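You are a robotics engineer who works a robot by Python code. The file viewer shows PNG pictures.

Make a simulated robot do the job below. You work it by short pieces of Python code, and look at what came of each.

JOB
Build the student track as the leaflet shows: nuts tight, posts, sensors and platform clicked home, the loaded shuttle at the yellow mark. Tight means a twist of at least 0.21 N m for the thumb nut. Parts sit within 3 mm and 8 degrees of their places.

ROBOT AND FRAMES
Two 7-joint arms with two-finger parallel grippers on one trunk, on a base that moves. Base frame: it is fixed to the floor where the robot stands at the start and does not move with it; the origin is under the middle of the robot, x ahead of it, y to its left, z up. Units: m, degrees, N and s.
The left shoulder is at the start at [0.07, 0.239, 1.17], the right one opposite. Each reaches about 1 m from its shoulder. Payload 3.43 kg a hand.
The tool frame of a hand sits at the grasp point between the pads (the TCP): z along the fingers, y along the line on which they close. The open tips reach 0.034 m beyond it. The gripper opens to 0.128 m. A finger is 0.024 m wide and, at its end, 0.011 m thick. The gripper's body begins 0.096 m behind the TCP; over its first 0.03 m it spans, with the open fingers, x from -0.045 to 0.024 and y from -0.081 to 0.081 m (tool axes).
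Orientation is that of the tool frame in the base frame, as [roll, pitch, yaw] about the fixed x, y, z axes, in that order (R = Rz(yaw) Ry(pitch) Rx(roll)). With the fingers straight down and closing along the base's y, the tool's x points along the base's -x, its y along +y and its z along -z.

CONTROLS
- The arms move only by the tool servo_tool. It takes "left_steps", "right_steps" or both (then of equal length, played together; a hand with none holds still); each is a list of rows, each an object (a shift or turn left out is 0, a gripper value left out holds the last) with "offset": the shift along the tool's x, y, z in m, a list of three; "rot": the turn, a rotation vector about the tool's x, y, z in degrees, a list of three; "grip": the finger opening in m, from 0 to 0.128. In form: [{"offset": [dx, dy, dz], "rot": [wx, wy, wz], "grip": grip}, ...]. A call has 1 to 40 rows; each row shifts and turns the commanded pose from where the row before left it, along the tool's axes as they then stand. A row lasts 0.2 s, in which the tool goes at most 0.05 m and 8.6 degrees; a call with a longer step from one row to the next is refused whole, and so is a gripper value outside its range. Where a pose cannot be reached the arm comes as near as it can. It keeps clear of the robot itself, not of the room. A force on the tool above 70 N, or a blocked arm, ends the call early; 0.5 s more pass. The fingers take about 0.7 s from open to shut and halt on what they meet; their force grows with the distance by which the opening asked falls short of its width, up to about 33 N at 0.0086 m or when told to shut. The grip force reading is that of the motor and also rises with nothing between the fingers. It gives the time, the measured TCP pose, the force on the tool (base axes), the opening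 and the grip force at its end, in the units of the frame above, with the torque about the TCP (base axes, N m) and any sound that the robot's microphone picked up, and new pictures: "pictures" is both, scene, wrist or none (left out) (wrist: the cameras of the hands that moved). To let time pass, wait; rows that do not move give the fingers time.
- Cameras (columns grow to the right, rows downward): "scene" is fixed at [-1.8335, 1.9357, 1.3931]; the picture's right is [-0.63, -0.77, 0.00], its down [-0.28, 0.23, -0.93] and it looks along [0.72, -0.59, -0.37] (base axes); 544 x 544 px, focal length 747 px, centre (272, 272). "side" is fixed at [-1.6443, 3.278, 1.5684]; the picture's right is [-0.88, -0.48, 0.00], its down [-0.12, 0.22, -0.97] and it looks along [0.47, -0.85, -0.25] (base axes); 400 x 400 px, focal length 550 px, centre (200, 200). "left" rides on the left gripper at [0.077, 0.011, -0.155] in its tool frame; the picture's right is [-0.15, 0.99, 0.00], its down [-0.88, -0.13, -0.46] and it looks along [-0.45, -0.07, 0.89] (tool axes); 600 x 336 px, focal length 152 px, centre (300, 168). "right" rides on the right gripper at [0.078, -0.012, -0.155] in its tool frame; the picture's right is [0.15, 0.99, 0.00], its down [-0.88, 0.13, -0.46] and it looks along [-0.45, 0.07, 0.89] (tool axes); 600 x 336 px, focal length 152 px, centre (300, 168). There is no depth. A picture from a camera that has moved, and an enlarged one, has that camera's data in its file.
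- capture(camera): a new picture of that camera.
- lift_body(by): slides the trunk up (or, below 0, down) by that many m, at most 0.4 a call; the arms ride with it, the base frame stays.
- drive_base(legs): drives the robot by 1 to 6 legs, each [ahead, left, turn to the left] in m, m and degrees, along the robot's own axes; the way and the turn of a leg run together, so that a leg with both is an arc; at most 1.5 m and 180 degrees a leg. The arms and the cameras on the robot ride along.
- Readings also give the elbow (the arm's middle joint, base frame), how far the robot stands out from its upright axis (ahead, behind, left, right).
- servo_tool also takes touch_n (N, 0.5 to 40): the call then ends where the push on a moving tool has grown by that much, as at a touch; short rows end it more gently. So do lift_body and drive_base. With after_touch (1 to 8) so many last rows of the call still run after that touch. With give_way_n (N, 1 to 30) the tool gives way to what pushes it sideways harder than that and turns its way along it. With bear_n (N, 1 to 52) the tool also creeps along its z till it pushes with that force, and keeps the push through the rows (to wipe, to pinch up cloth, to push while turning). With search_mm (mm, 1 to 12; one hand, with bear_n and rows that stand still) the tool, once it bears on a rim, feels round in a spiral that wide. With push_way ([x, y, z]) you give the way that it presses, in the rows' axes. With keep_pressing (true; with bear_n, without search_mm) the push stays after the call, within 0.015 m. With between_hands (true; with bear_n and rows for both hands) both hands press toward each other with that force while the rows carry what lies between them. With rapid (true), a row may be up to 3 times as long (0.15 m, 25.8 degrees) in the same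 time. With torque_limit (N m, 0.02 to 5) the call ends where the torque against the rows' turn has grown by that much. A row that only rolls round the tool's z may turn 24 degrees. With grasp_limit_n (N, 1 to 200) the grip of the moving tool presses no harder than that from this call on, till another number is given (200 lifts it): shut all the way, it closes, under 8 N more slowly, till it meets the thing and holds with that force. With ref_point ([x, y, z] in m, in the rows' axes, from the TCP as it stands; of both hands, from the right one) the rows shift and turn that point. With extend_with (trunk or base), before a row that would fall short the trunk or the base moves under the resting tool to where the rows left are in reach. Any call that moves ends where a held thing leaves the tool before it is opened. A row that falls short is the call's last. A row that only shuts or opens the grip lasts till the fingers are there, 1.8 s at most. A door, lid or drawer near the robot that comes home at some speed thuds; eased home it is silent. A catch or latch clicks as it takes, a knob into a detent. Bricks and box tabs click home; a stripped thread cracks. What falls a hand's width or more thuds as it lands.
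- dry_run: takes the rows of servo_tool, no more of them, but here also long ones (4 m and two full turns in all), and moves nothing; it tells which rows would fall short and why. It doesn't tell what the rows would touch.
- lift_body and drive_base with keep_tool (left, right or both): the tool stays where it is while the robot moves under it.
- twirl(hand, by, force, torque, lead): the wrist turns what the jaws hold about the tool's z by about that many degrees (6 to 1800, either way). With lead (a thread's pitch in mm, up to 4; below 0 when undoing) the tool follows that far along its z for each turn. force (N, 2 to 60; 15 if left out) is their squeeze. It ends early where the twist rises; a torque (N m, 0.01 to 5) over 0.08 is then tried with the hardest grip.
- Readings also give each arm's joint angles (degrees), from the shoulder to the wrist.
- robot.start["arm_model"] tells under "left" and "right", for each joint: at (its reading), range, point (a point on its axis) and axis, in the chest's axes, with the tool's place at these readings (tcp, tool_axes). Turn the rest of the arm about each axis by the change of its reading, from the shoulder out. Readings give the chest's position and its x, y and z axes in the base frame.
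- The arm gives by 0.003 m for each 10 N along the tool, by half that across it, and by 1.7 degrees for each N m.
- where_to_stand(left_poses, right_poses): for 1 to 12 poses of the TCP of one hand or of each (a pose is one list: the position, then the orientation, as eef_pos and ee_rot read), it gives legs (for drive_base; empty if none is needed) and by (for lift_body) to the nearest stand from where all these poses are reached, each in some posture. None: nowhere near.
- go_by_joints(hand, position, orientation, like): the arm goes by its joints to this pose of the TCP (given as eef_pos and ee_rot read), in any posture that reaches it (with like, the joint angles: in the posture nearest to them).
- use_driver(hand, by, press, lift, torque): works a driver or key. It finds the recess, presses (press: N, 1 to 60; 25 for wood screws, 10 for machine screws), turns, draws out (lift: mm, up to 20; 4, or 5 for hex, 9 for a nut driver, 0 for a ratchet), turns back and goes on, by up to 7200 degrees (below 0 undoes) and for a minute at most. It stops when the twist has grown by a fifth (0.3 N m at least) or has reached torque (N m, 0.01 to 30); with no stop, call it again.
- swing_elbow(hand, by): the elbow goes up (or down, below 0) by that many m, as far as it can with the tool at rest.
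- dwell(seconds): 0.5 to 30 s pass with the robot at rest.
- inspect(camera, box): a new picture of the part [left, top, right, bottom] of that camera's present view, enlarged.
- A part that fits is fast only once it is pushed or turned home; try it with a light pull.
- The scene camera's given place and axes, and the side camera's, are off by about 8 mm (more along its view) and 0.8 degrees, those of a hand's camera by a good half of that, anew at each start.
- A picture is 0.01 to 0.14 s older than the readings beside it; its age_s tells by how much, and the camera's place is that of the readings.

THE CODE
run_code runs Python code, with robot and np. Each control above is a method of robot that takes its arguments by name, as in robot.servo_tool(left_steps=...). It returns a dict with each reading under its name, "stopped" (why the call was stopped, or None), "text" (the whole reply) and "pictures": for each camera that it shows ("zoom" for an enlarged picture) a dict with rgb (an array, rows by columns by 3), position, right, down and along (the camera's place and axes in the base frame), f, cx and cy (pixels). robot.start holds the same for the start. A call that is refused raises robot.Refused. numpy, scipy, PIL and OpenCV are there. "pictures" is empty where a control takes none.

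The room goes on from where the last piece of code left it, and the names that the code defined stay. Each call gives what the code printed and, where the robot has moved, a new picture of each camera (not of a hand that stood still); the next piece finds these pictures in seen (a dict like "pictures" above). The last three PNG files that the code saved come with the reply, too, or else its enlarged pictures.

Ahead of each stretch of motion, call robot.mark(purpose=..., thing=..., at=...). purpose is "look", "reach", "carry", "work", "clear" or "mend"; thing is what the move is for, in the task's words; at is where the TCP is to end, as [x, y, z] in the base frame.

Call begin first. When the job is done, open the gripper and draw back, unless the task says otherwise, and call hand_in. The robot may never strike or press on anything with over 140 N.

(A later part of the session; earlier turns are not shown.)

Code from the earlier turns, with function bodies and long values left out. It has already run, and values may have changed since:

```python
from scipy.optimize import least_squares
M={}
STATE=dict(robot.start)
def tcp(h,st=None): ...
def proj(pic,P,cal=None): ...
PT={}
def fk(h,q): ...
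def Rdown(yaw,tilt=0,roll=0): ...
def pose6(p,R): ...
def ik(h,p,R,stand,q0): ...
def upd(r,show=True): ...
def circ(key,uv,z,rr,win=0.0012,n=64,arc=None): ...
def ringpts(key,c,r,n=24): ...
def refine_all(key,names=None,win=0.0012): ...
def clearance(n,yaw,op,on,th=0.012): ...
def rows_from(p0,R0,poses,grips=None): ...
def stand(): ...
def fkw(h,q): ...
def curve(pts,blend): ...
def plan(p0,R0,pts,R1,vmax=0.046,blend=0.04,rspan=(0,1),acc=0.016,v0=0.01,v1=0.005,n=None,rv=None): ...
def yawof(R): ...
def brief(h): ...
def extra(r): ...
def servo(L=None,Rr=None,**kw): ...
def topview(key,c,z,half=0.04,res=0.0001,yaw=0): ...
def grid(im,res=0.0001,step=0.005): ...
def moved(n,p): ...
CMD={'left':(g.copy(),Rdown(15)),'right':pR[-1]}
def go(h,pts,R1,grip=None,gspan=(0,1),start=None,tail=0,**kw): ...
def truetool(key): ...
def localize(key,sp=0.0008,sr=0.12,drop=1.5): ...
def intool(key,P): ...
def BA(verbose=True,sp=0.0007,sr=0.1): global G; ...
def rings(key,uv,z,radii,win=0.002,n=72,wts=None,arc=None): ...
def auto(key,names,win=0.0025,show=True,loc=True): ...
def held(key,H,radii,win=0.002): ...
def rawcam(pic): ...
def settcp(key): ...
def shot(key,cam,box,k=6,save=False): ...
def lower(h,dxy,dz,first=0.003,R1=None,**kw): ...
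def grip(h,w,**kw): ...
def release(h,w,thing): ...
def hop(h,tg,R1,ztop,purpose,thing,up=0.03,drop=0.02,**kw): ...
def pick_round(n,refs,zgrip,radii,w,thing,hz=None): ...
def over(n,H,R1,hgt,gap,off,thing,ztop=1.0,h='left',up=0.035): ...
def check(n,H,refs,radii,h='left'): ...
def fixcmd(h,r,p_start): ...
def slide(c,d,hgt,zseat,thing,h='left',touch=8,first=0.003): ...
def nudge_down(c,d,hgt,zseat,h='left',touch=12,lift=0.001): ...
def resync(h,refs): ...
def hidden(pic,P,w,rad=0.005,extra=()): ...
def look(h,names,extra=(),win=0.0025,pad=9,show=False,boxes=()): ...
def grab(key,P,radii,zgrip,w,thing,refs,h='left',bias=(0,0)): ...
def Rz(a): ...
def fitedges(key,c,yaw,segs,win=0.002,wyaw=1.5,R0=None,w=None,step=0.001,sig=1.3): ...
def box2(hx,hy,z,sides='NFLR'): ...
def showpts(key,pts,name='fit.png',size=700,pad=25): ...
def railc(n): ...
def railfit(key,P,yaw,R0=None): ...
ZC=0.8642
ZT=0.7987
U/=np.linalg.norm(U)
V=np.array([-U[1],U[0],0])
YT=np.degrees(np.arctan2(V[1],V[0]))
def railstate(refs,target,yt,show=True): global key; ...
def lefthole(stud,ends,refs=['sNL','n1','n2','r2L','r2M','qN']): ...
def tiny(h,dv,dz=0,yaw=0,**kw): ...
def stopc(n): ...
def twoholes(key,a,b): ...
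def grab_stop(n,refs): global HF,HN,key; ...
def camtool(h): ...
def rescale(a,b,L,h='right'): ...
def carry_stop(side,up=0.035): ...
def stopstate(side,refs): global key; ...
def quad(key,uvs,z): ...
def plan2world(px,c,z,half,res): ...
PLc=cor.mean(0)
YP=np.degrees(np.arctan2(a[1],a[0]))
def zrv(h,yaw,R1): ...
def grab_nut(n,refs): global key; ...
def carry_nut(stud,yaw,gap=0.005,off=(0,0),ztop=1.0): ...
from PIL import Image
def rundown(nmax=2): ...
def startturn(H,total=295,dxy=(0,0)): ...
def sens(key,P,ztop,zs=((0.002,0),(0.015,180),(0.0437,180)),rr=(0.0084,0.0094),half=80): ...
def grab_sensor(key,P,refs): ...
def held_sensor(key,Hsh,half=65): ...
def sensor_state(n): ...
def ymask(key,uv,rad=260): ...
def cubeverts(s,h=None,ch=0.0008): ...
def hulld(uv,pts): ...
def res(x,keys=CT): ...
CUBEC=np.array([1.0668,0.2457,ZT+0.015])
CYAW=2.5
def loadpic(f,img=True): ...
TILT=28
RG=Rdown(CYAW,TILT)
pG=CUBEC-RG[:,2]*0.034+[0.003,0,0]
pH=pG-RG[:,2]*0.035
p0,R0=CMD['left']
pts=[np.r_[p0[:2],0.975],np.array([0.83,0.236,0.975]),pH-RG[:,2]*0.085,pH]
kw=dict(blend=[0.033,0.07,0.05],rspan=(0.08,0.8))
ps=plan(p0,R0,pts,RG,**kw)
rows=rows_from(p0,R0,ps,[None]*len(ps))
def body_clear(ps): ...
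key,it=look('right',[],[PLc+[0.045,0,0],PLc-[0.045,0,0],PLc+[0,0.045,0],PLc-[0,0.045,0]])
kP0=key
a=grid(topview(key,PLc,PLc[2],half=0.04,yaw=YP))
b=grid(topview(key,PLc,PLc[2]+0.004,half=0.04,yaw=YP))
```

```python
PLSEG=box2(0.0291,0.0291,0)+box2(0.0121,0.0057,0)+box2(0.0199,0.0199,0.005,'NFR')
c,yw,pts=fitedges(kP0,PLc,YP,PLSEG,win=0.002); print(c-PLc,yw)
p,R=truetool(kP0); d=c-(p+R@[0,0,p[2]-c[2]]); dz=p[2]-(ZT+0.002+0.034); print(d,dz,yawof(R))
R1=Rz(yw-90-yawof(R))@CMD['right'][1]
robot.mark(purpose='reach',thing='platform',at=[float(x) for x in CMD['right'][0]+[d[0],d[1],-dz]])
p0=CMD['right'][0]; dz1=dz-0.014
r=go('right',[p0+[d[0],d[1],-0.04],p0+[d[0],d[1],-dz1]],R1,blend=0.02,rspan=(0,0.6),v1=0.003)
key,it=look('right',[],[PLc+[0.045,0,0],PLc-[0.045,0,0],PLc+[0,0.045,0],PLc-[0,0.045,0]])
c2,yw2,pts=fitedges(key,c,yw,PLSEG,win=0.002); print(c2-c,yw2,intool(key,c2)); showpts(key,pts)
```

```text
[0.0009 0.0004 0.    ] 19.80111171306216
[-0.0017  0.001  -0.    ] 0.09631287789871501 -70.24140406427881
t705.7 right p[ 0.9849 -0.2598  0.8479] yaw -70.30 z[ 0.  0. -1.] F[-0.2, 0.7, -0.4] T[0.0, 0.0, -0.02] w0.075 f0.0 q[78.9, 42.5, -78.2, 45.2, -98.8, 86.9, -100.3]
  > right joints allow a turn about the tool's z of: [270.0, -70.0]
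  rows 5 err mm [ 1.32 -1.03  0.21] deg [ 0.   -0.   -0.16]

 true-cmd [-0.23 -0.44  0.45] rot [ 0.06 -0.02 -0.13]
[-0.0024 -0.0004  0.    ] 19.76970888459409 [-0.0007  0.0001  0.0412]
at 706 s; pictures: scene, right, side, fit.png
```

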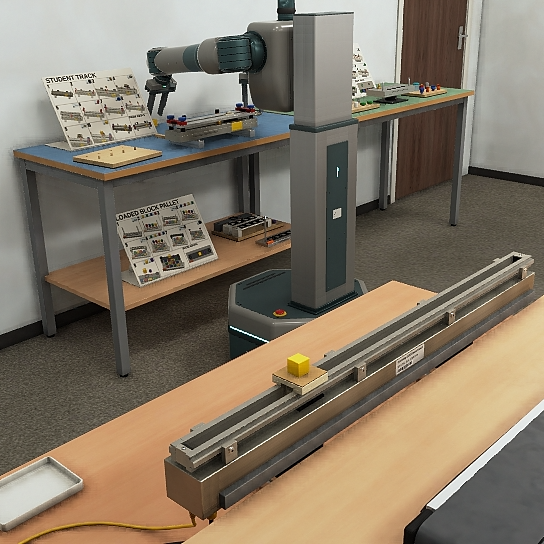

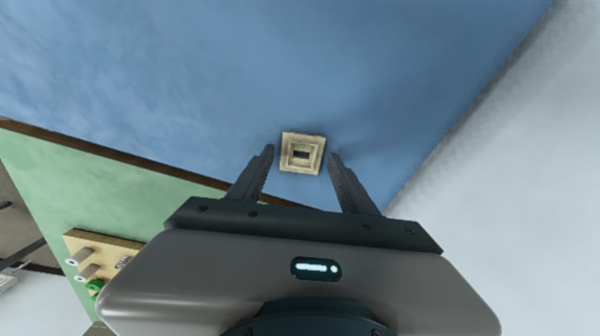

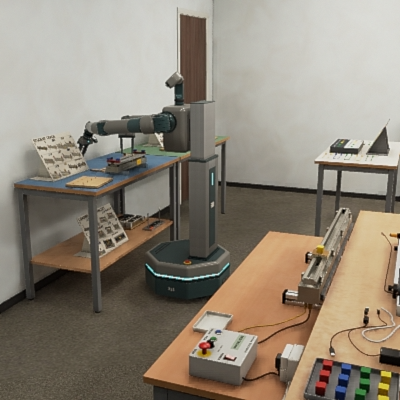

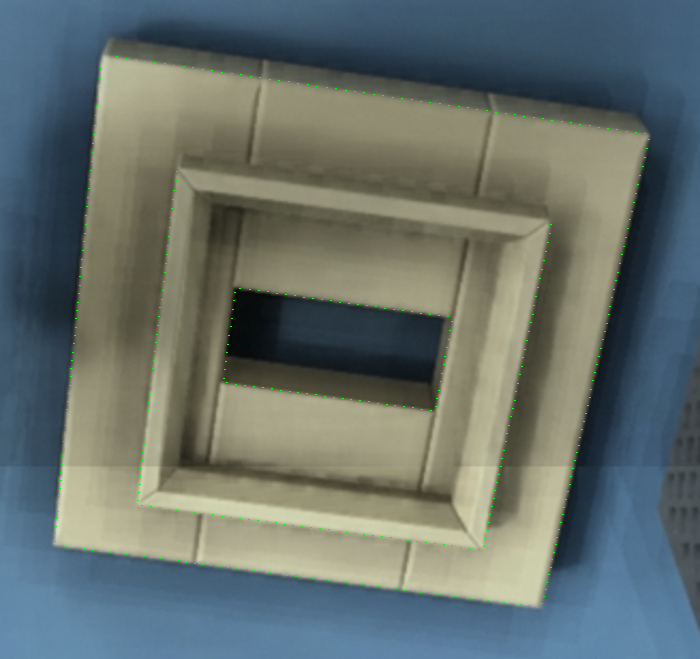

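```python
p,R=truetool(key); d=c2-(p+R@[0,0,0.0412])
r=lower('right',d*0.7,0.0134,touch_n=5); fixcmd('right',r,None)
if not r['stopped']:
    grip('right',0.0)
    key,it=look('right',[],[PLc+[0.045,0,0],PLc-[0.045,0,0],PLc+[0,0.045,0],PLc-[0,0.045,0]])
    c3,yw3,pts=fitedges(key,c2,yw2,PLSEG,win=0.002); HP=intool(key,c3); DY=yw3-yawof(truetool(key)[1]); print(c3-c2,HP,DY); showpts(key,pts)
```

```text
t706.9 right p[ 0.9843 -0.2593  0.835 ] yaw -70.10 z[ 0.001   0.0022 -1.    ] F[0.3, 0.0, 0.3] T[0.01, 0.01, -0.01] w0.075 f0.2 q[77.9, 42.2, -78.3, 44.4, -98.8, 85.8, -100.7]
  > right joints allow a turn about the tool's z of: [270.0, -70.0]
  rows 4 err mm [ 0.49 -0.1   0.71] deg [ 0.13 -0.06  0.04]
t707.8 right p[ 0.9834 -0.2608  0.8353] yaw -70.10 z[-0.0012  0.0033 -1.    ] F[-0.3, 0.1, 0.5] T[-0.03, -0.02, -0.02] w0.0567 f33.2 q[77.9, 42.1, -78.3, 44.1, -98.7, 85.9, -101.0]
  > left_mean force: [-0.13, -0.15, 0.02]
  > right_mean force: [-0.1, 0.03, 0.6]
  > right joints allow a turn about the tool's z of: [270.0, -70.0]

 true-cmd [ 0.82 -1.11  1.38] rot [ 0.18  0.19 -0.01]
[ 0.001  -0.0012  0.    ] [-0.0007 -0.0001  0.0287] 90.09625146483616
at 708 s; pictures: scene, right, side, fit.png
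```

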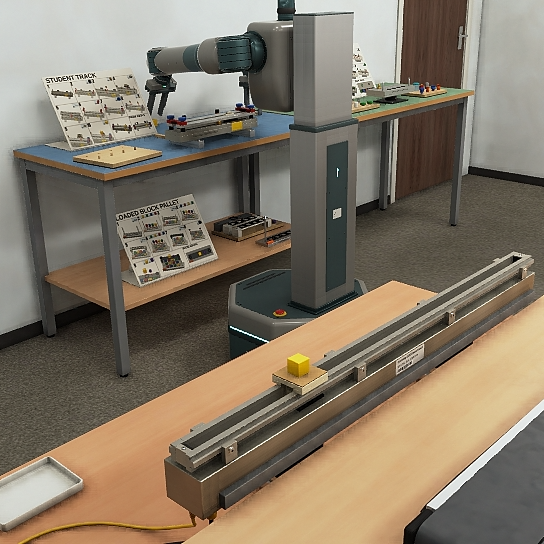

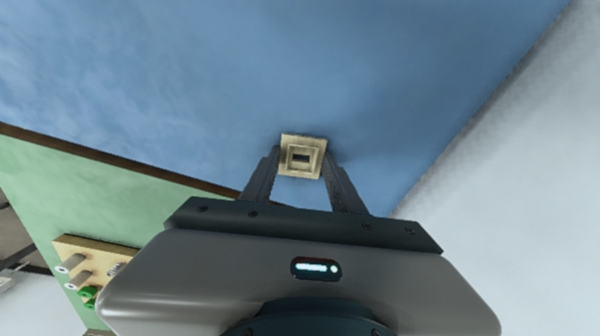

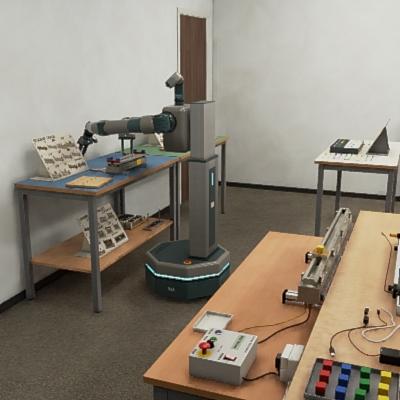

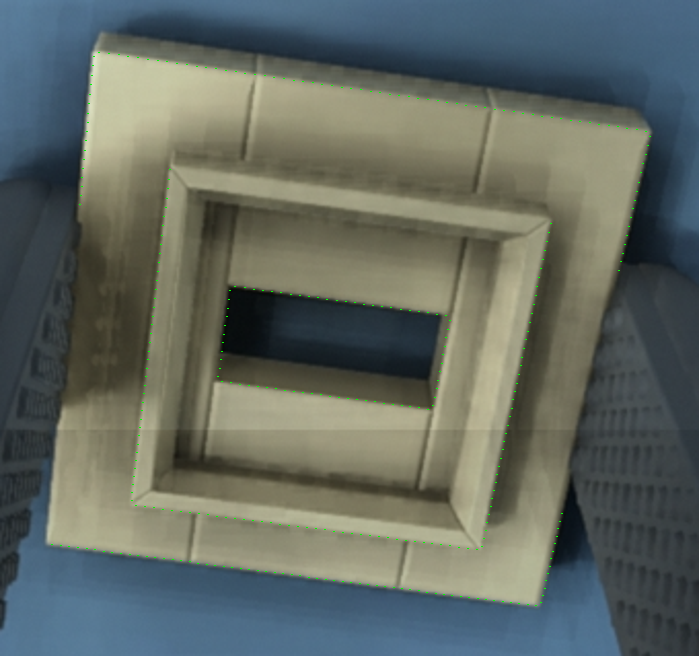

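```python
HP=np.array([-0.0007,-0.0001,0.0282]); print(STATE['left_elbow'])
R1=Rdown(YT); tg=PT['tongue']+[0,0,0.008+0.006]-R1@HP
print(robot.dry_run(right_steps=rows_from(*CMD['right'],[(np.r_[CMD['right'][0][:2],1.0],CMD['right'][1]),(np.r_[tg[:2],1.0],R1),(tg,R1),(tg-[0,0,0.015],R1)],[None]*4))['text'])
```

```text
[0.6435, 0.4329, 1.1192]
every row is in reach
at 708 s; pictures: scene, side
```

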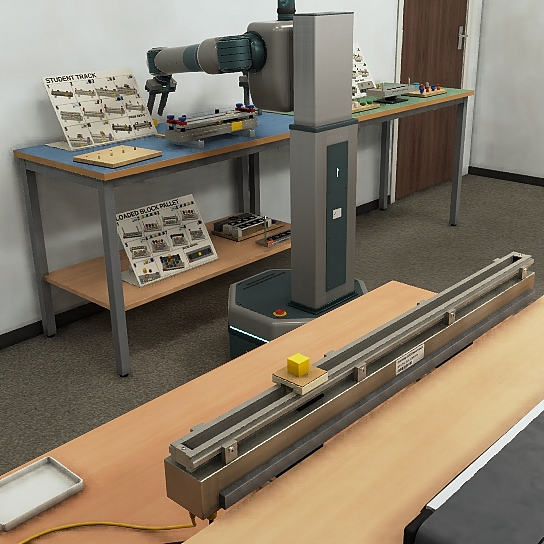

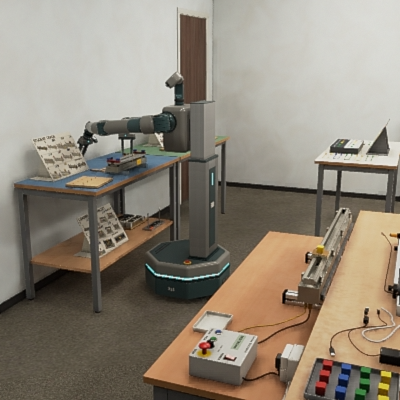

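```python
r=hop('right',tg,R1,0.995,'carry','platform',up=0.02,drop=0.02)
def plat_state(show=True):
    key,it=look('right',['nFR','nNR','nFL','nNL'],[PT['tongue']+[a,b,0.01] for a in(-0.04,0.04) for b in(-0.04,0.04)])
    p,R=truetool(key); c,yw,pts=fitedges(key,p+R@HP,yawof(R)+DY,PLSEG,win=0.0012,wyaw=1.0)
    d=PT['tongue']-c; print('in tool',np.round(intool(key,c)*1000,2),'yaw err',round(yw-90-YT,2),'top to tongue top: U,V,z',np.round([d[:2]@U[:2]*1000,d[:2]@V[:2]*1000,d[2]*1000],2))
    showpts(key,pts,pad=60); return key,c,yw,d
key,c,yw,d=plat_state()
```

```text
t712.3 right p[0.6367 0.1398 0.944 ] yaw 7.50 z[ 0.0035  0.0005 -1.    ] F[0.9, -0.4, -0.7] T[-0.01, -0.01, 0.01] w0.0567 f33.0 q[85.6, 29.4, -82.7, 127.2, -90.4, 96.5, -82.5]
  > right joints allow a turn about the tool's z of: [250.0, -80.0]
  rows 18 err mm [-1.86  1.22  0.6 ] deg [ 0.03 -0.2  -0.13]
nFR [ 0.92 -0.8 ]; nNR [ 0.4  -0.82]; nFL [0.69 1.96]; nNL [0.25 1.65]; 
R110 n 4 res [0.  0.1 0.3 0.2] adj [ 0.26  0.37 -1.15] [-0.02  0.09  0.02]
 true-cmd [-0.87  1.39  0.32] rot [-0.05  0.   -0.18]
in tool [-0.42 -0.12 28.2 ] yaw err -0.03 top to tongue top: U,V,z [  1.44   0.96 -14.32]
at 712 s; pictures: scene, right, side, fit.png
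```

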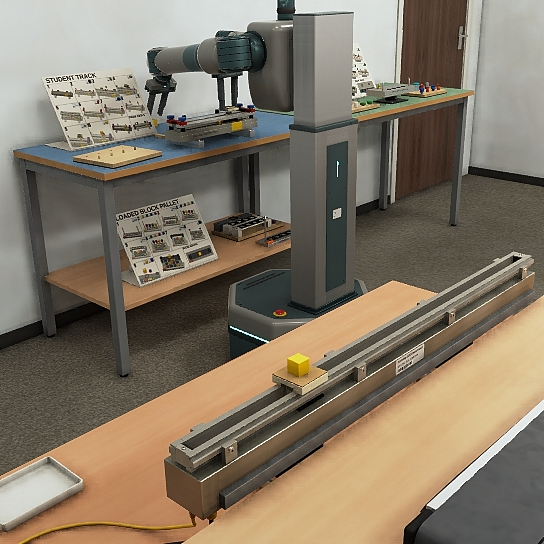

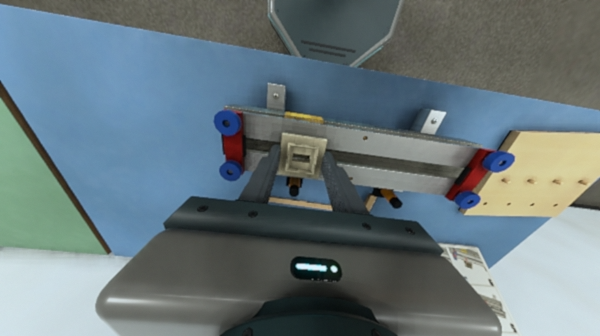

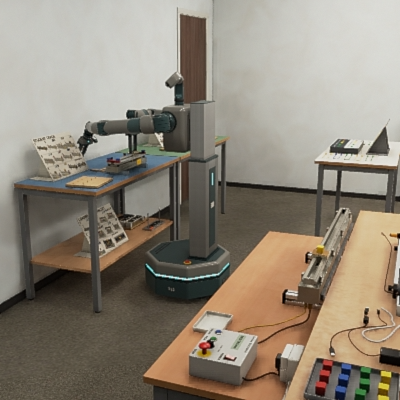

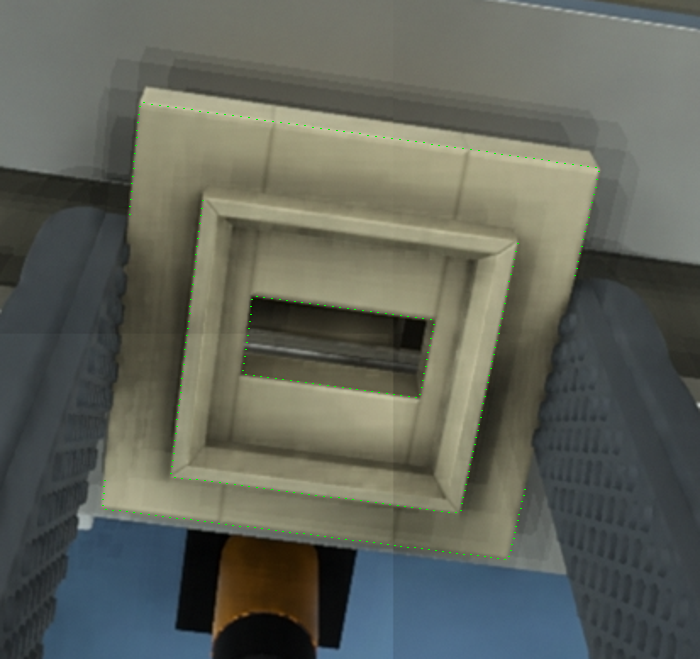

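```python
robot.mark(purpose='carry',thing='platform',at=[float(x) for x in CMD['right'][0]+[d[0],d[1],-0.0143]])
r=lower('right',d*0.65,0.0135,first=0.003,touch_n=4,vmax=0.0025); fixcmd('right',r,None)
key,c,yw,d=plat_state()
```

```text
t713.9 right p[0.6386 0.1374 0.9311] yaw 7.50 z[ 0.0017  0.0002 -1.    ] F[0.6, -0.3, -0.4] T[0.03, 0.02, -0.01] w0.0567 f32.4 q[84.3, 29.8, -83.5, 127.1, -92.1, 96.0, -83.1]
  > right joints allow a turn about the tool's z of: [250.0, -80.0]
  rows 6 err mm [-0.7  -0.33  1.2 ] deg [ 0.01 -0.1  -0.13]
nFR [-0.79 -0.72]; nNR [-0.93 -0.65]; nFL [-0.9   0.14]; nNL [-1.05 -0.54]; 
R111 n 4 res [0.1 0.  0.5 0.3] adj [1.56 0.78 0.12] [-0.04  0.2  -0.02]
 true-cmd [0.16 0.33 0.55] rot [ 0.01 -0.03 -0.17]
in tool [-0.36 -0.12 28.2 ] yaw err -0.24 top to tongue top: U,V,z [-0.65 -0.5  -1.05]
at 714 s; pictures: scene, right, side, fit.png
```

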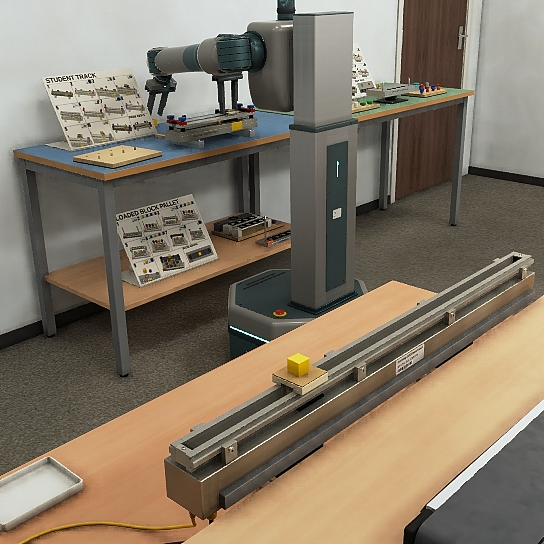

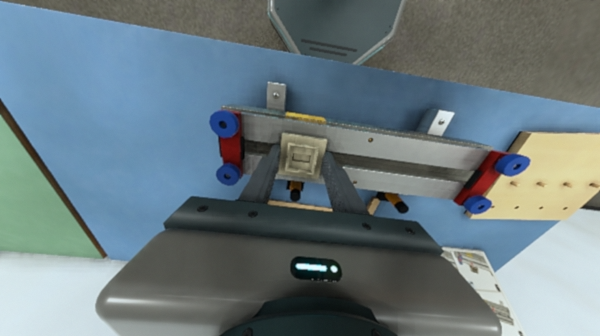

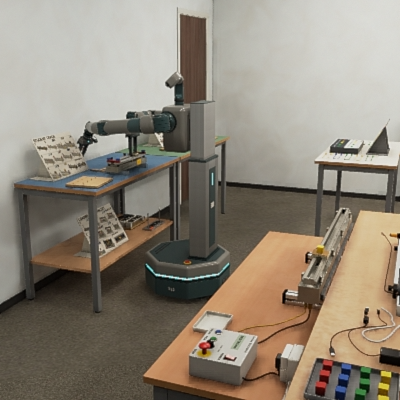

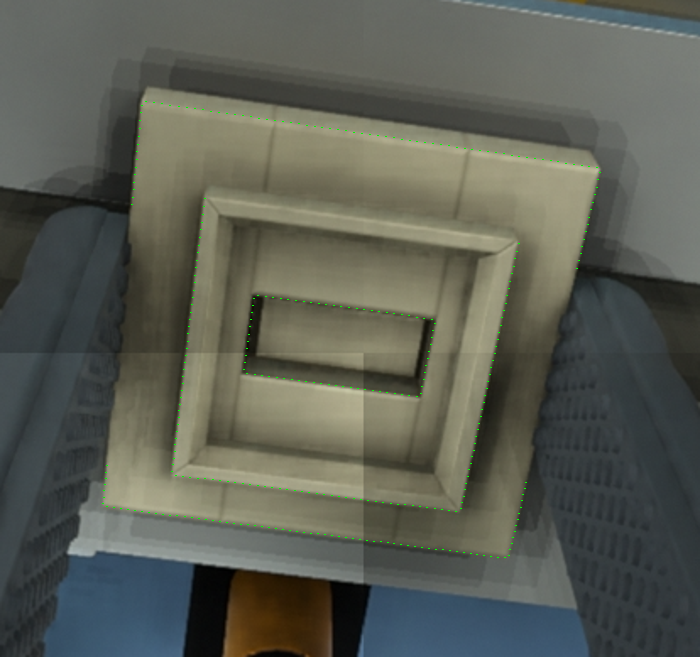

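```python
robot.mark(purpose='work',thing='platform',at=[float(x) for x in tcp('right')[0]-[0,0,0.002]])
r=servo(None,[{}]*5,bear_n=16)
key,c,yw,d=plat_state()
z=robot.inspect(camera='scene',box=[205,100,250,135])['pictures']['zoom']; Image.fromarray(z['rgb']).save('a.png')
```

```text
t715.0 right p[0.6388 0.1366 0.9272] yaw 7.50 z[ 0.0017  0.0002 -1.    ] F[-1.5, -1.3, 16.0] T[-0.01, 0.19, 0.0] w0.0567 f32.8 q[83.9, 29.9, -83.6, 126.9, -92.4, 95.8, -83.4]
  > left_mean force: [0.0, -0.09, -0.06]
  > right_mean force: [-0.2, -1.06, 13.17]
  > right joints allow a turn about the tool's z of: [250.0, -80.0]
  > heard: snap
nFR [ 1.05 -2.1 ]; nNR [ 0.77 -2.02]; nFL [ 0.84 -1.65]; nNL [ 0.89 -2.03]; 
R112 n 4 res [0.1 0.1 0.4 0.3] adj [-0.16  1.64 -0.14] [0.05 0.17 0.03]
 true-cmd [-0.29  0.41 -1.85] rot [ 0.04  0.17 -0.17]
in tool [-0.37 -0.12 28.2 ] yaw err -0.24 top to tongue top: U,V,z [-0.48  0.03  1.35]
at 715 s; pictures: scene, side, fit.png, a.png
```

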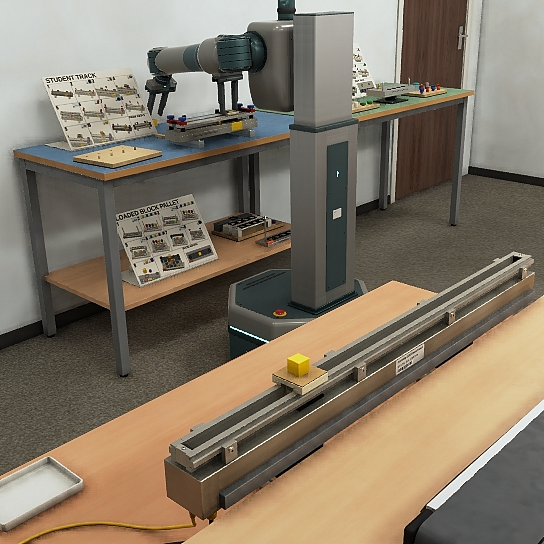

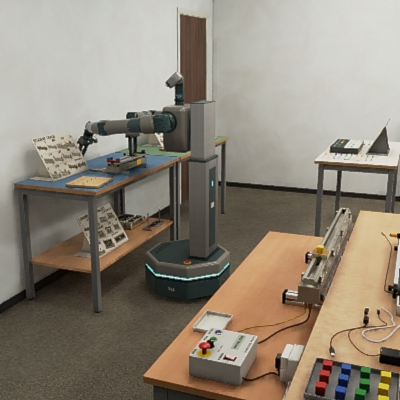

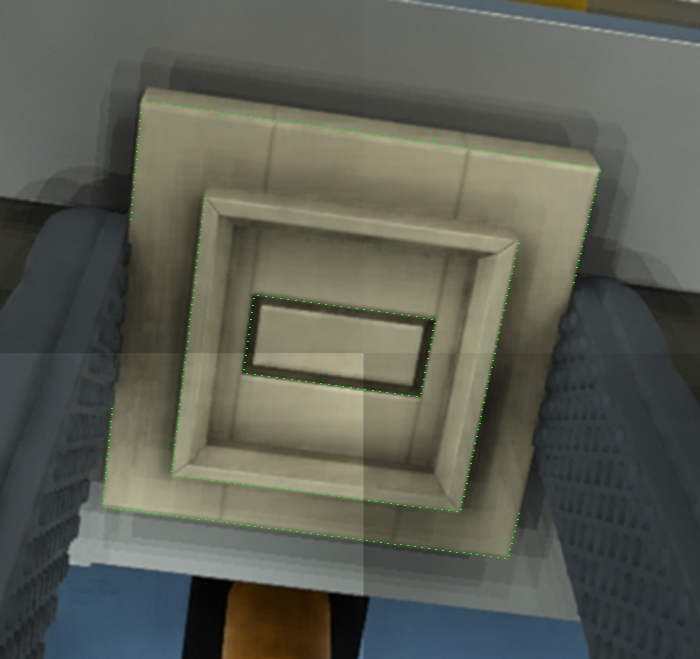

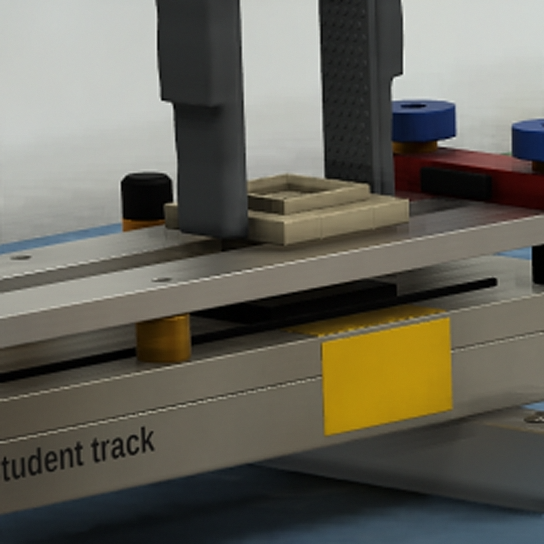

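```python
robot.mark(purpose='work',thing='platform',at=[float(x) for x in tcp('right')[0]+[0,0,0.0025]])
r=servo(None,[{'offset':[0,0,-z]} for z in (0.0025,0.0025,0.002,0.0012,0.0008)]+[{}]*2)
key,c,yw,d=plat_state()
z=robot.inspect(camera='scene',box=[205,100,250,135])['pictures']['zoom']; Image.fromarray(z['rgb']).save('a.png')
```

```text
t716.5 right p[0.6375 0.1364 0.931 ] yaw 7.60 z[ 0.0052  0.0007 -1.    ] F[-0.1, -0.4, -1.4] T[0.02, 0.02, -0.01] w0.0567 f33.1 q[84.3, 29.8, -83.4, 127.4, -92.2, 96.1, -82.8]
  > left_mean force: [0.05, -0.01, 0.23]
  > right_mean force: [-0.24, -0.38, -1.22]
  > right joints allow a turn about the tool's z of: [250.0, -80.0]
nFR [ 1.1  -1.52]; nNR [ 0.52 -1.57]; nFL [0.32 1.02]; nNL [-0.03  0.42]; 
R113 n 4 res [0.  0.1 0.6 0.3] adj [ 0.45  1.06 -0.97] [ 0.01  0.17 -0.04]
 true-cmd [-0.97  0.21  0.83] rot [-0.02 -0.01 -0.2 ]
in tool [-0.37 -0.13 28.2 ] yaw err -0.25 top to tongue top: U,V,z [-0.64  0.64 -1.33]
at 717 s; pictures: scene, side, fit.png, a.png
```

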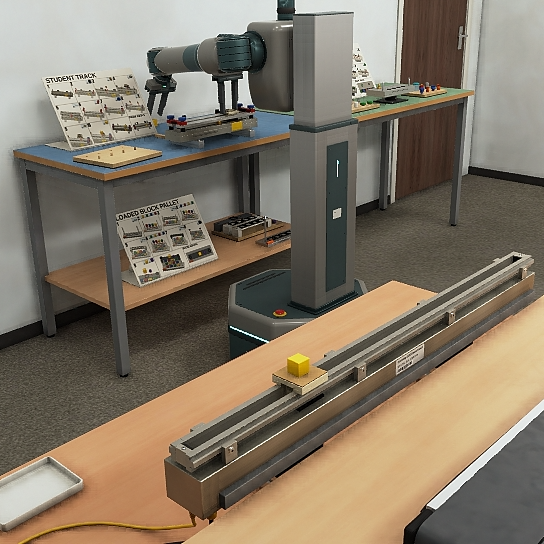

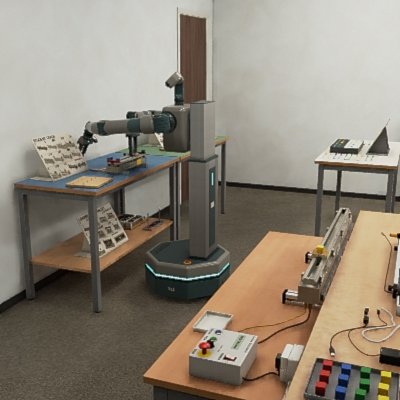

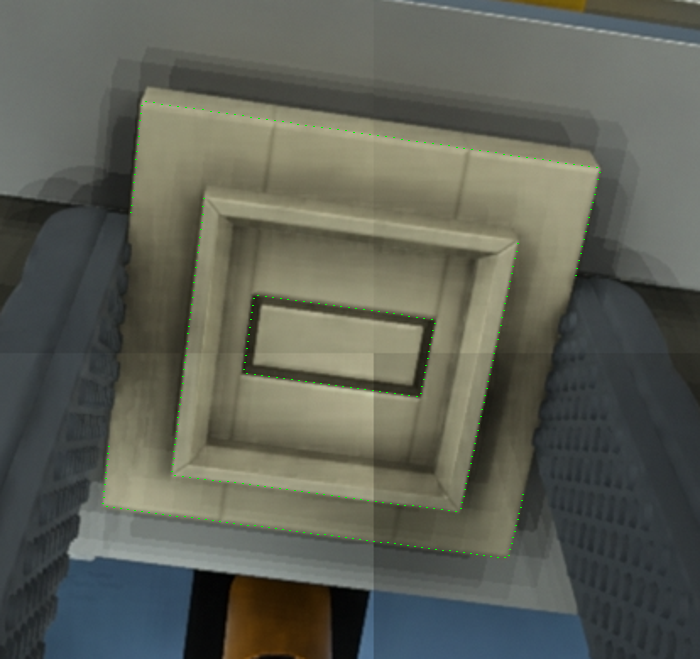

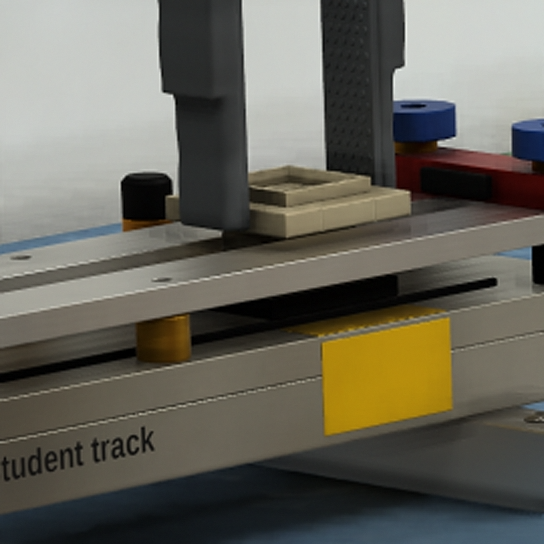

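```python
robot.mark(purpose='carry',thing='platform',at=[float(x) for x in tcp('right')[0]-[0,0,0.003]])
r=servo(None,[{'offset':[0,0,z]} for z in (0.0013,0.0013,0.0007)]+[{}]*2)
key,c,yw,d=plat_state(); print('from mark U',(c-PT['mark'])[:2]@U[:2]*1000)
```

```text
t717.6 right p[0.6386 0.1369 0.929 ] yaw 7.60 z[ 0.0032  0.0022 -1.    ] F[-0.1, 0.1, 0.1] T[0.05, 0.07, 0.0] w0.0567 f33.2 q[84.0, 29.9, -83.6, 127.2, -92.5, 95.9, -83.1]
  > left_mean force: [-0.13, -0.01, -0.2]
  > right_mean force: [-0.42, 0.22, -0.35]
  > right joints allow a turn about the tool's z of: [250.0, -80.0]
nFR [ 0.26 -1.33]; nNR [-0.15 -1.22]; nFL [0.25 0.82]; nNL [-0.1   0.35]; 
R114 n 4 res [0.1 0.  0.3 0.2] adj [ 0.83  0.99 -0.56] [-0.03  0.16  0.03]
 true-cmd [-0.58  0.41 -1.76] rot [ 0.06  0.09 -0.16]
in tool [-0.37 -0.13 28.2 ] yaw err -0.23 top to tongue top: U,V,z [-0.45  0.27  1.26]
from mark U 0.045139189896105464
at 718 s; pictures: scene, side, fit.png
```

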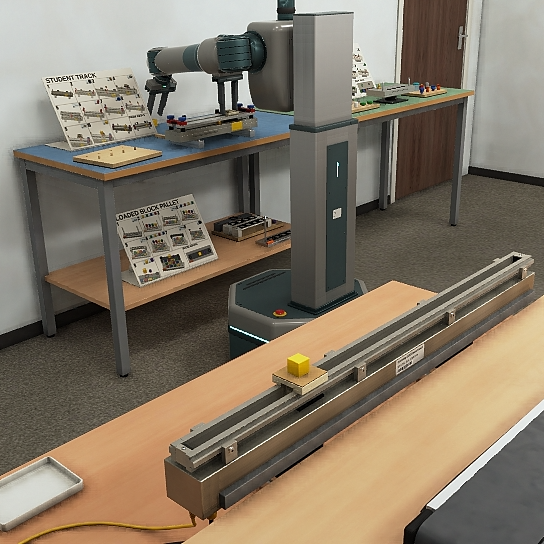

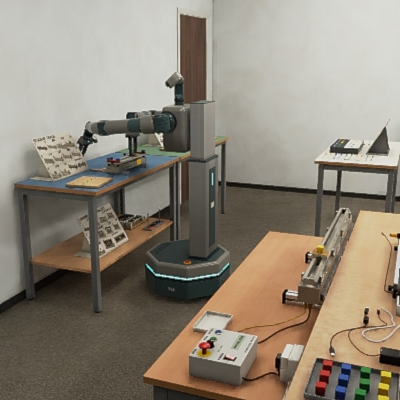

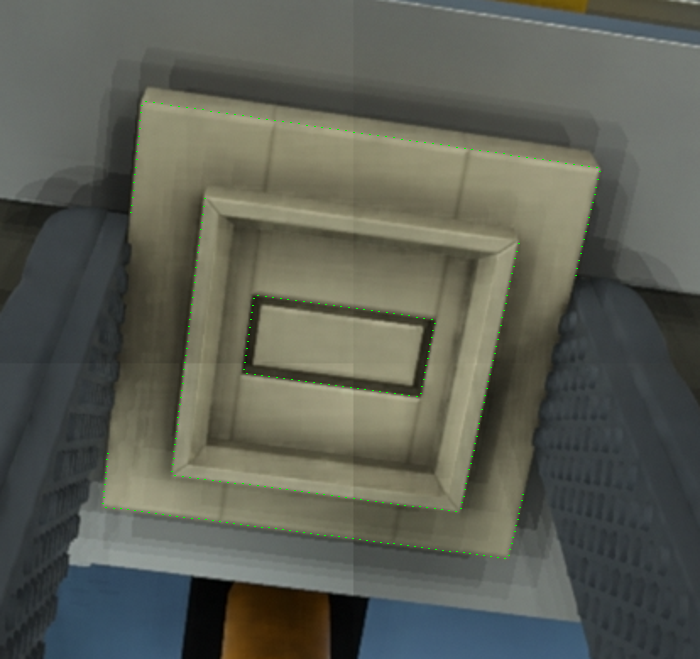

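```python
release('right',0.072,'platform')
key,it=look('right',['nFR','nNR','nFL','nNL'],[PT['tongue']+[a,b,0.01] for a in(-0.06,0.04) for b in(-0.04,0.04)])
ZPT=PT['tongue'][2]-0.0013
c,yw,pts=fitedges(key,np.r_[c[:2],ZPT],YT+90,PLSEG,win=0.0015,wyaw=1.0); PT['plat']=c; YPL=yw-90; print('platform',c,YPL,'from mark U,V',(c-PT['mark'])[:2]@U[:2]*1000,(c-PT['mark'])[:2]@V[:2]*1000); kRP=key
CMD['right']=(truetool(key)[0],CMD['right'][1]); p0,R0=CMD['right']; tg=np.array([0.70,-0.17,0.995])
robot.mark(purpose='clear',thing='platform',at=[float(x) for x in tg])
r=go('right',[np.r_[p0[:2],0.995],tg],R0,blend=0.042)
showpts(kRP,pts,pad=80)
```

```text
t718.4 right p[0.6392 0.1389 0.9269] yaw 7.50 z[-0.0022  0.0032 -1.    ] F[-0.4, -0.2, -0.8] T[0.02, 0.01, -0.02] w0.0718 f0.0 q[83.9, 29.8, -83.6, 127.1, -92.5, 95.9, -83.1]
  > left_mean force: [0.11, 0.0, -0.17]
  > right_mean force: [0.08, 0.06, -0.21]
  > right joints allow a turn about the tool's z of: [250.0, -80.0]
nFR [-0.15 -0.2 ]; nNR [ 0.11 -0.  ]; nFL [ 0.17 -2.89]; nNL [ 0.81 -3.2 ]; 
R115 n 4 res [0.  0.  0.5 0.3] adj [-0.01  0.19  1.32] [0.07 0.18 0.06]
 true-cmd [-0.59  1.05 -2.4 ] rot [ 0.08  0.19 -0.17]
platform [0.6391 0.1381 0.8999] 7.4210701000315 from mark U,V 0.018745678907556823 -0.41012501504113535
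t721.1 right p[ 0.6996 -0.1724  0.9964] yaw 7.50 z[-0.0024  0.005  -1.    ] F[0.0, -0.2, -0.3] T[0.0, -0.01, -0.02] w0.0718 f0.0 q[84.3, 71.8, -72.2, 122.1, -85.1, 101.2, -129.5]
  > right joints allow a turn about the tool's z of: [300.0, -40.0]
  rows 11 err mm [-0.4 -2.4  1.4] deg [ 0.28  0.14 -0.13]
at 721 s; pictures: scene, right, side, fit.png
```

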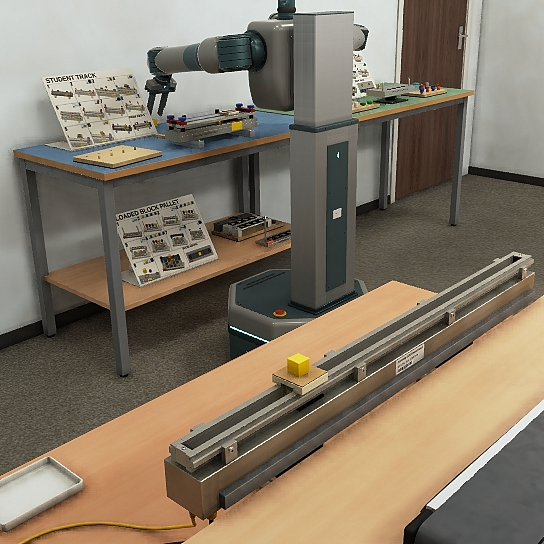

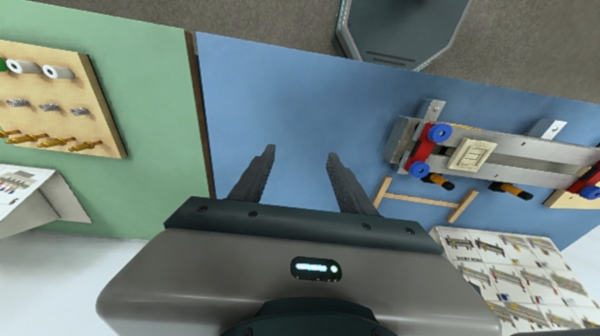

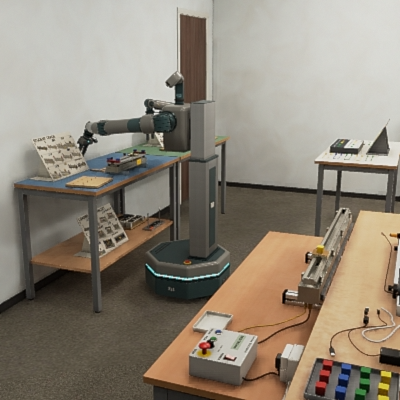

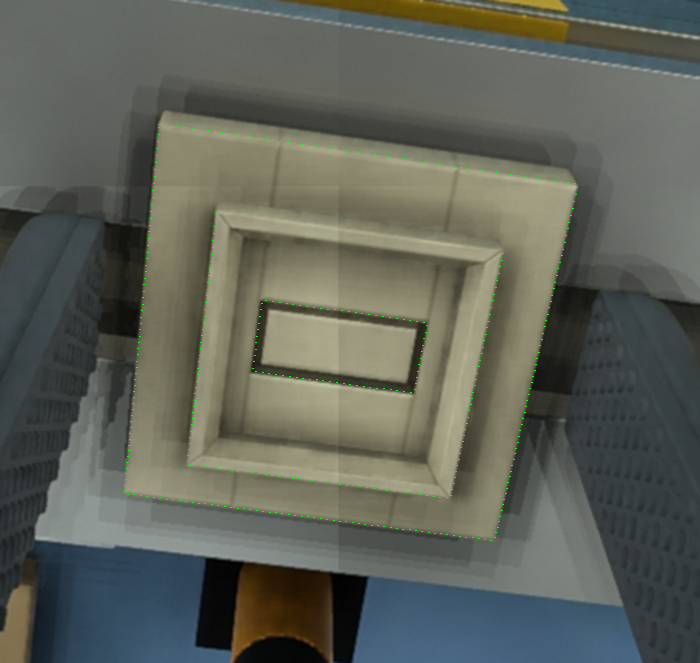

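```python
key,it=look('left',[],[CUBEC+[a,b,c_] for a in(-0.02,0.02) for b in(-0.02,0.02) for c_ in(-0.015,0.015)])
ct=ymask(key,proj(M[key],CUBEC))
def res1(y): return hulld(proj(M[key],np.array([y[0],y[1],y[3]])+cubeverts(0.03)@Rz(y[2]).T),ct)
s=least_squares(res1,[*CUBEC[:2],CYAW,CUBEC[2]],x_scale=[1e-3,1e-3,1,1e-3],loss='soft_l1'); print(s.x,np.std(s.fun))
s2=least_squares(lambda y:res1([*y,CUBEC[2]]),[*CUBEC[:2],CYAW],x_scale=[1e-3,1e-3,1],loss='soft_l1'); print(s2.x,np.std(s2.fun))
cc=np.r_[s2.x[:2],CUBEC[2]]; p,R=truetool(key); print('in tool',intool(key,cc),'yaw',yawof(R),np.degrees(np.arctan2(-R[0,1],R[1,1])))
showpts(key,proj(M[key],cc+cubeverts(0.03)@Rz(s2.x[2]).T),pad=50)
```

```text
true-cmd [-0.89 -0.25  4.08] rot [-0.3  -0.22 -0.  ]
[1.0652 0.2459 2.7861 0.8163] 0.3605178126237678
[1.0679 0.2458 3.6486] 0.6578629518651828
in tool [0.0031 0.0007 0.0721] yaw 2.6599717942469248 2.49527767020928
at 721 s; pictures: fit.png
```

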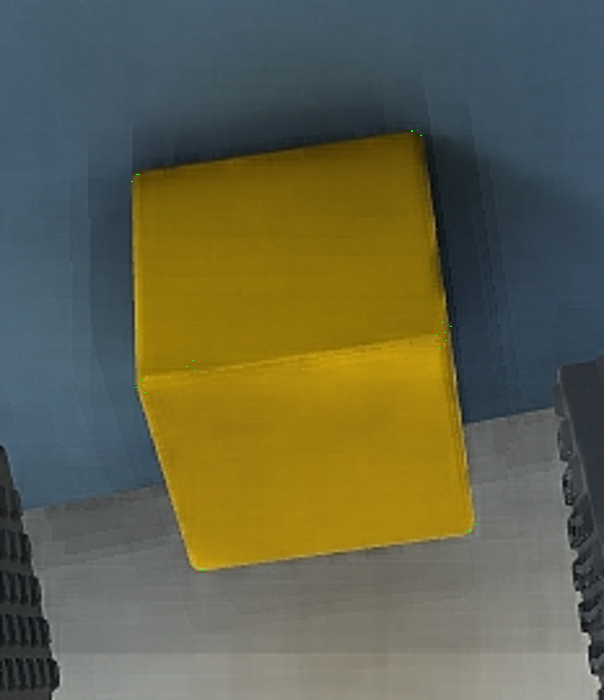

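```python
p0,R0=CMD['left']; tg=p0+R0@np.array([0.0003,0.0007,0.0385])
robot.mark(purpose='reach',thing='yellow cube',at=[float(x) for x in tg])
r=go('left',[tg],R0,vmax=0.005,v0=0.002,v1=0.002,acc=0.002,touch_n=5)
if not r['stopped']:
    grip('left',0.0)
    key,it=look('left',[],[CUBEC+[a,b,c_] for a in(-0.02,0.02) for b in(-0.02,0.02) for c_ in(-0.015,0.015)]); kG=key
    showpts(key,proj(M[key],cc+cubeverts(0.03)@Rz(2.8).T),pad=50)
```

```text
t724.1 left p[1.0528 0.2439 0.8438] yaw 2.60 z[ 0.4708  0.0161 -0.8821] F[0.2, 0.1, -0.1] T[0.01, 0.02, 0.01] w0.0475 f0.0 q[80.5, -5.5, -90.4, 34.3, -113.9, 59.7, -138.7]
  > left joints allow a turn about the tool's z of: [30.0, -320.0]
  rows 9 err mm [-2.4  -1.86  3.31] deg [-0.26 -0.11 -0.04]
t724.8 left p[1.0537 0.2447 0.844 ] yaw 2.60 z[ 0.4691  0.0178 -0.8829] F[1.0, 0.3, 0.2] T[-0.02, 0.01, 0.05] w0.0288 f33.3 q[80.6, -5.7, -90.4, 33.9, -113.8, 59.9, -139.0]
  > left_mean force: [-0.25, -0.27, -0.07]
  > right_mean force: [-0.12, 0.06, 0.13]
  > left joints allow a turn about the tool's z of: [30.0, -320.0]

 true-cmd [-2.15 -1.95  2.52] rot [-0.2   0.01  0.08]
at 725 s; pictures: scene, left, side, fit.png
```

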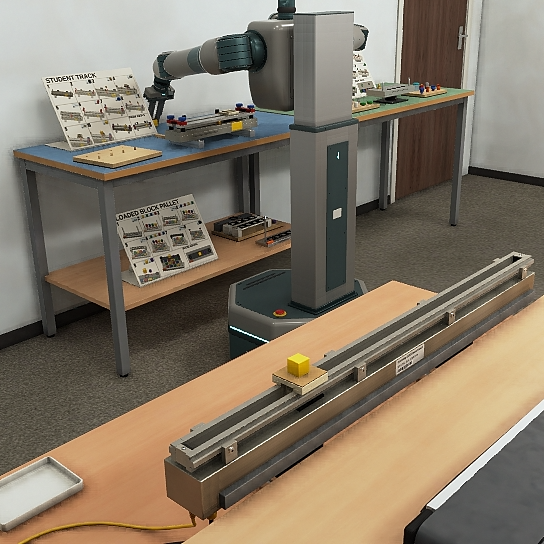

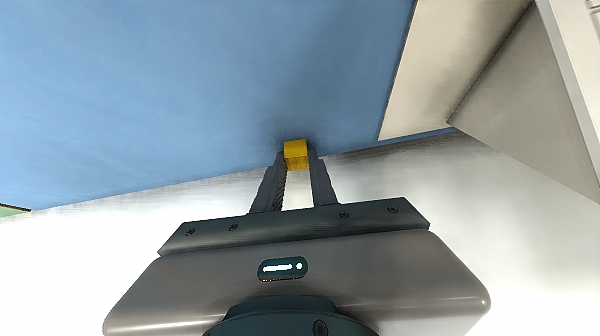

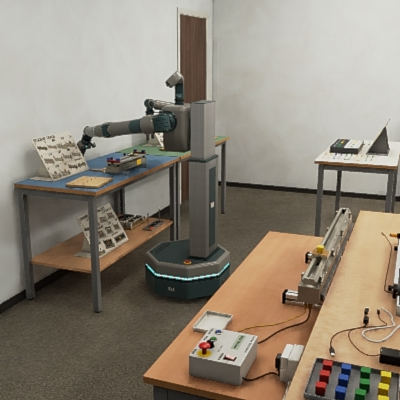

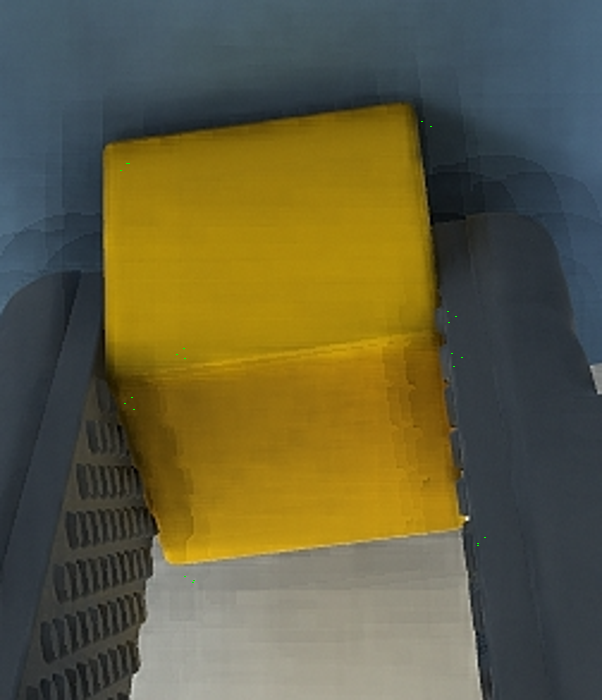

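```python
ct=ymask(kG,proj(M[kG],CUBEC)); key=kG
s=least_squares(res1,[*CUBEC[:2],CYAW,CUBEC[2]],x_scale=[1e-3,1e-3,1,1e-3],loss='soft_l1'); print(s.x,np.std(s.fun),intool(kG,s.x[[0,1,3]]))
s2=least_squares(lambda y:res1([*y,CUBEC[2]]),[*CUBEC[:2],CYAW],x_scale=[1e-3,1e-3,1],loss='soft_l1'); print(s2.x,np.std(s2.fun))
cc=np.r_[s2.x[:2],CUBEC[2]]; HC=intool(kG,cc); pt,Rt=truetool(kG); RC=Rt.T@Rz(np.degrees(np.arctan2(-Rt[0,1],Rt[1,1]))); print(HC)
showpts(kG,proj(M[kG],cc+cubeverts(0.03)@Rz(s2.x[2]).T),pad=50)
p0,R0=CMD['left']; R1=Rz(YPL-2.55)@R0
tg=PT['plat']+[0,0,0.005+0.006+0.015]-R1@HC
pts=[p0-R0[:,2]*0.135,np.array([0.85,0.225,0.99]),np.r_[tg[:2],0.995],tg]; kw=dict(blend=[0.05,0.06,0.025],rspan=(0.35,0.9),vmax=0.04,acc=0.012)
ps=plan(p0,R0,pts,R1,**kw); rows=rows_from(p0,R0,ps,[None]*len(ps))
print(robot.dry_run(left_steps=rows+[{'offset':[float(x) for x in R1.T@[0,0,-0.012]]}])['text']); print(body_clear(ps)); print(np.round([p for p,_ in ps],3))
```

```text
[1.0646 0.2442 1.6015 0.8139] 1.3534956624963477 [ 0.0034 -0.      0.0311]
[1.0649 0.2442 1.5749] 1.351520885317922
[ 0.0033 -0.0001  0.0314]
every row is in reach
[ 27.  24.  27.  49.  84. 119. 155. 191. 226. 261. 294. 328. 362. 389. 397. 390. 385.]
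[[1.048 0.245 0.854]
 [1.036 0.245 0.877]
 [1.019 0.244 0.909]
 [0.997 0.243 0.941]
 [0.966 0.24  0.963]
 [0.929 0.235 0.973]
 [0.892 0.23  0.981]
 [0.855 0.222 0.987]
 [0.818 0.212 0.99 ]
 [0.782 0.198 0.992]
 [0.746 0.184 0.992]
 [0.71  0.17  0.993]
 [0.675 0.156 0.994]
 [0.645 0.144 0.994]
 [0.629 0.137 0.98 ]
 [0.627 0.137 0.964]
 [0.627 0.137 0.955]]
at 725 s; pictures: scene, side, fit.png
```

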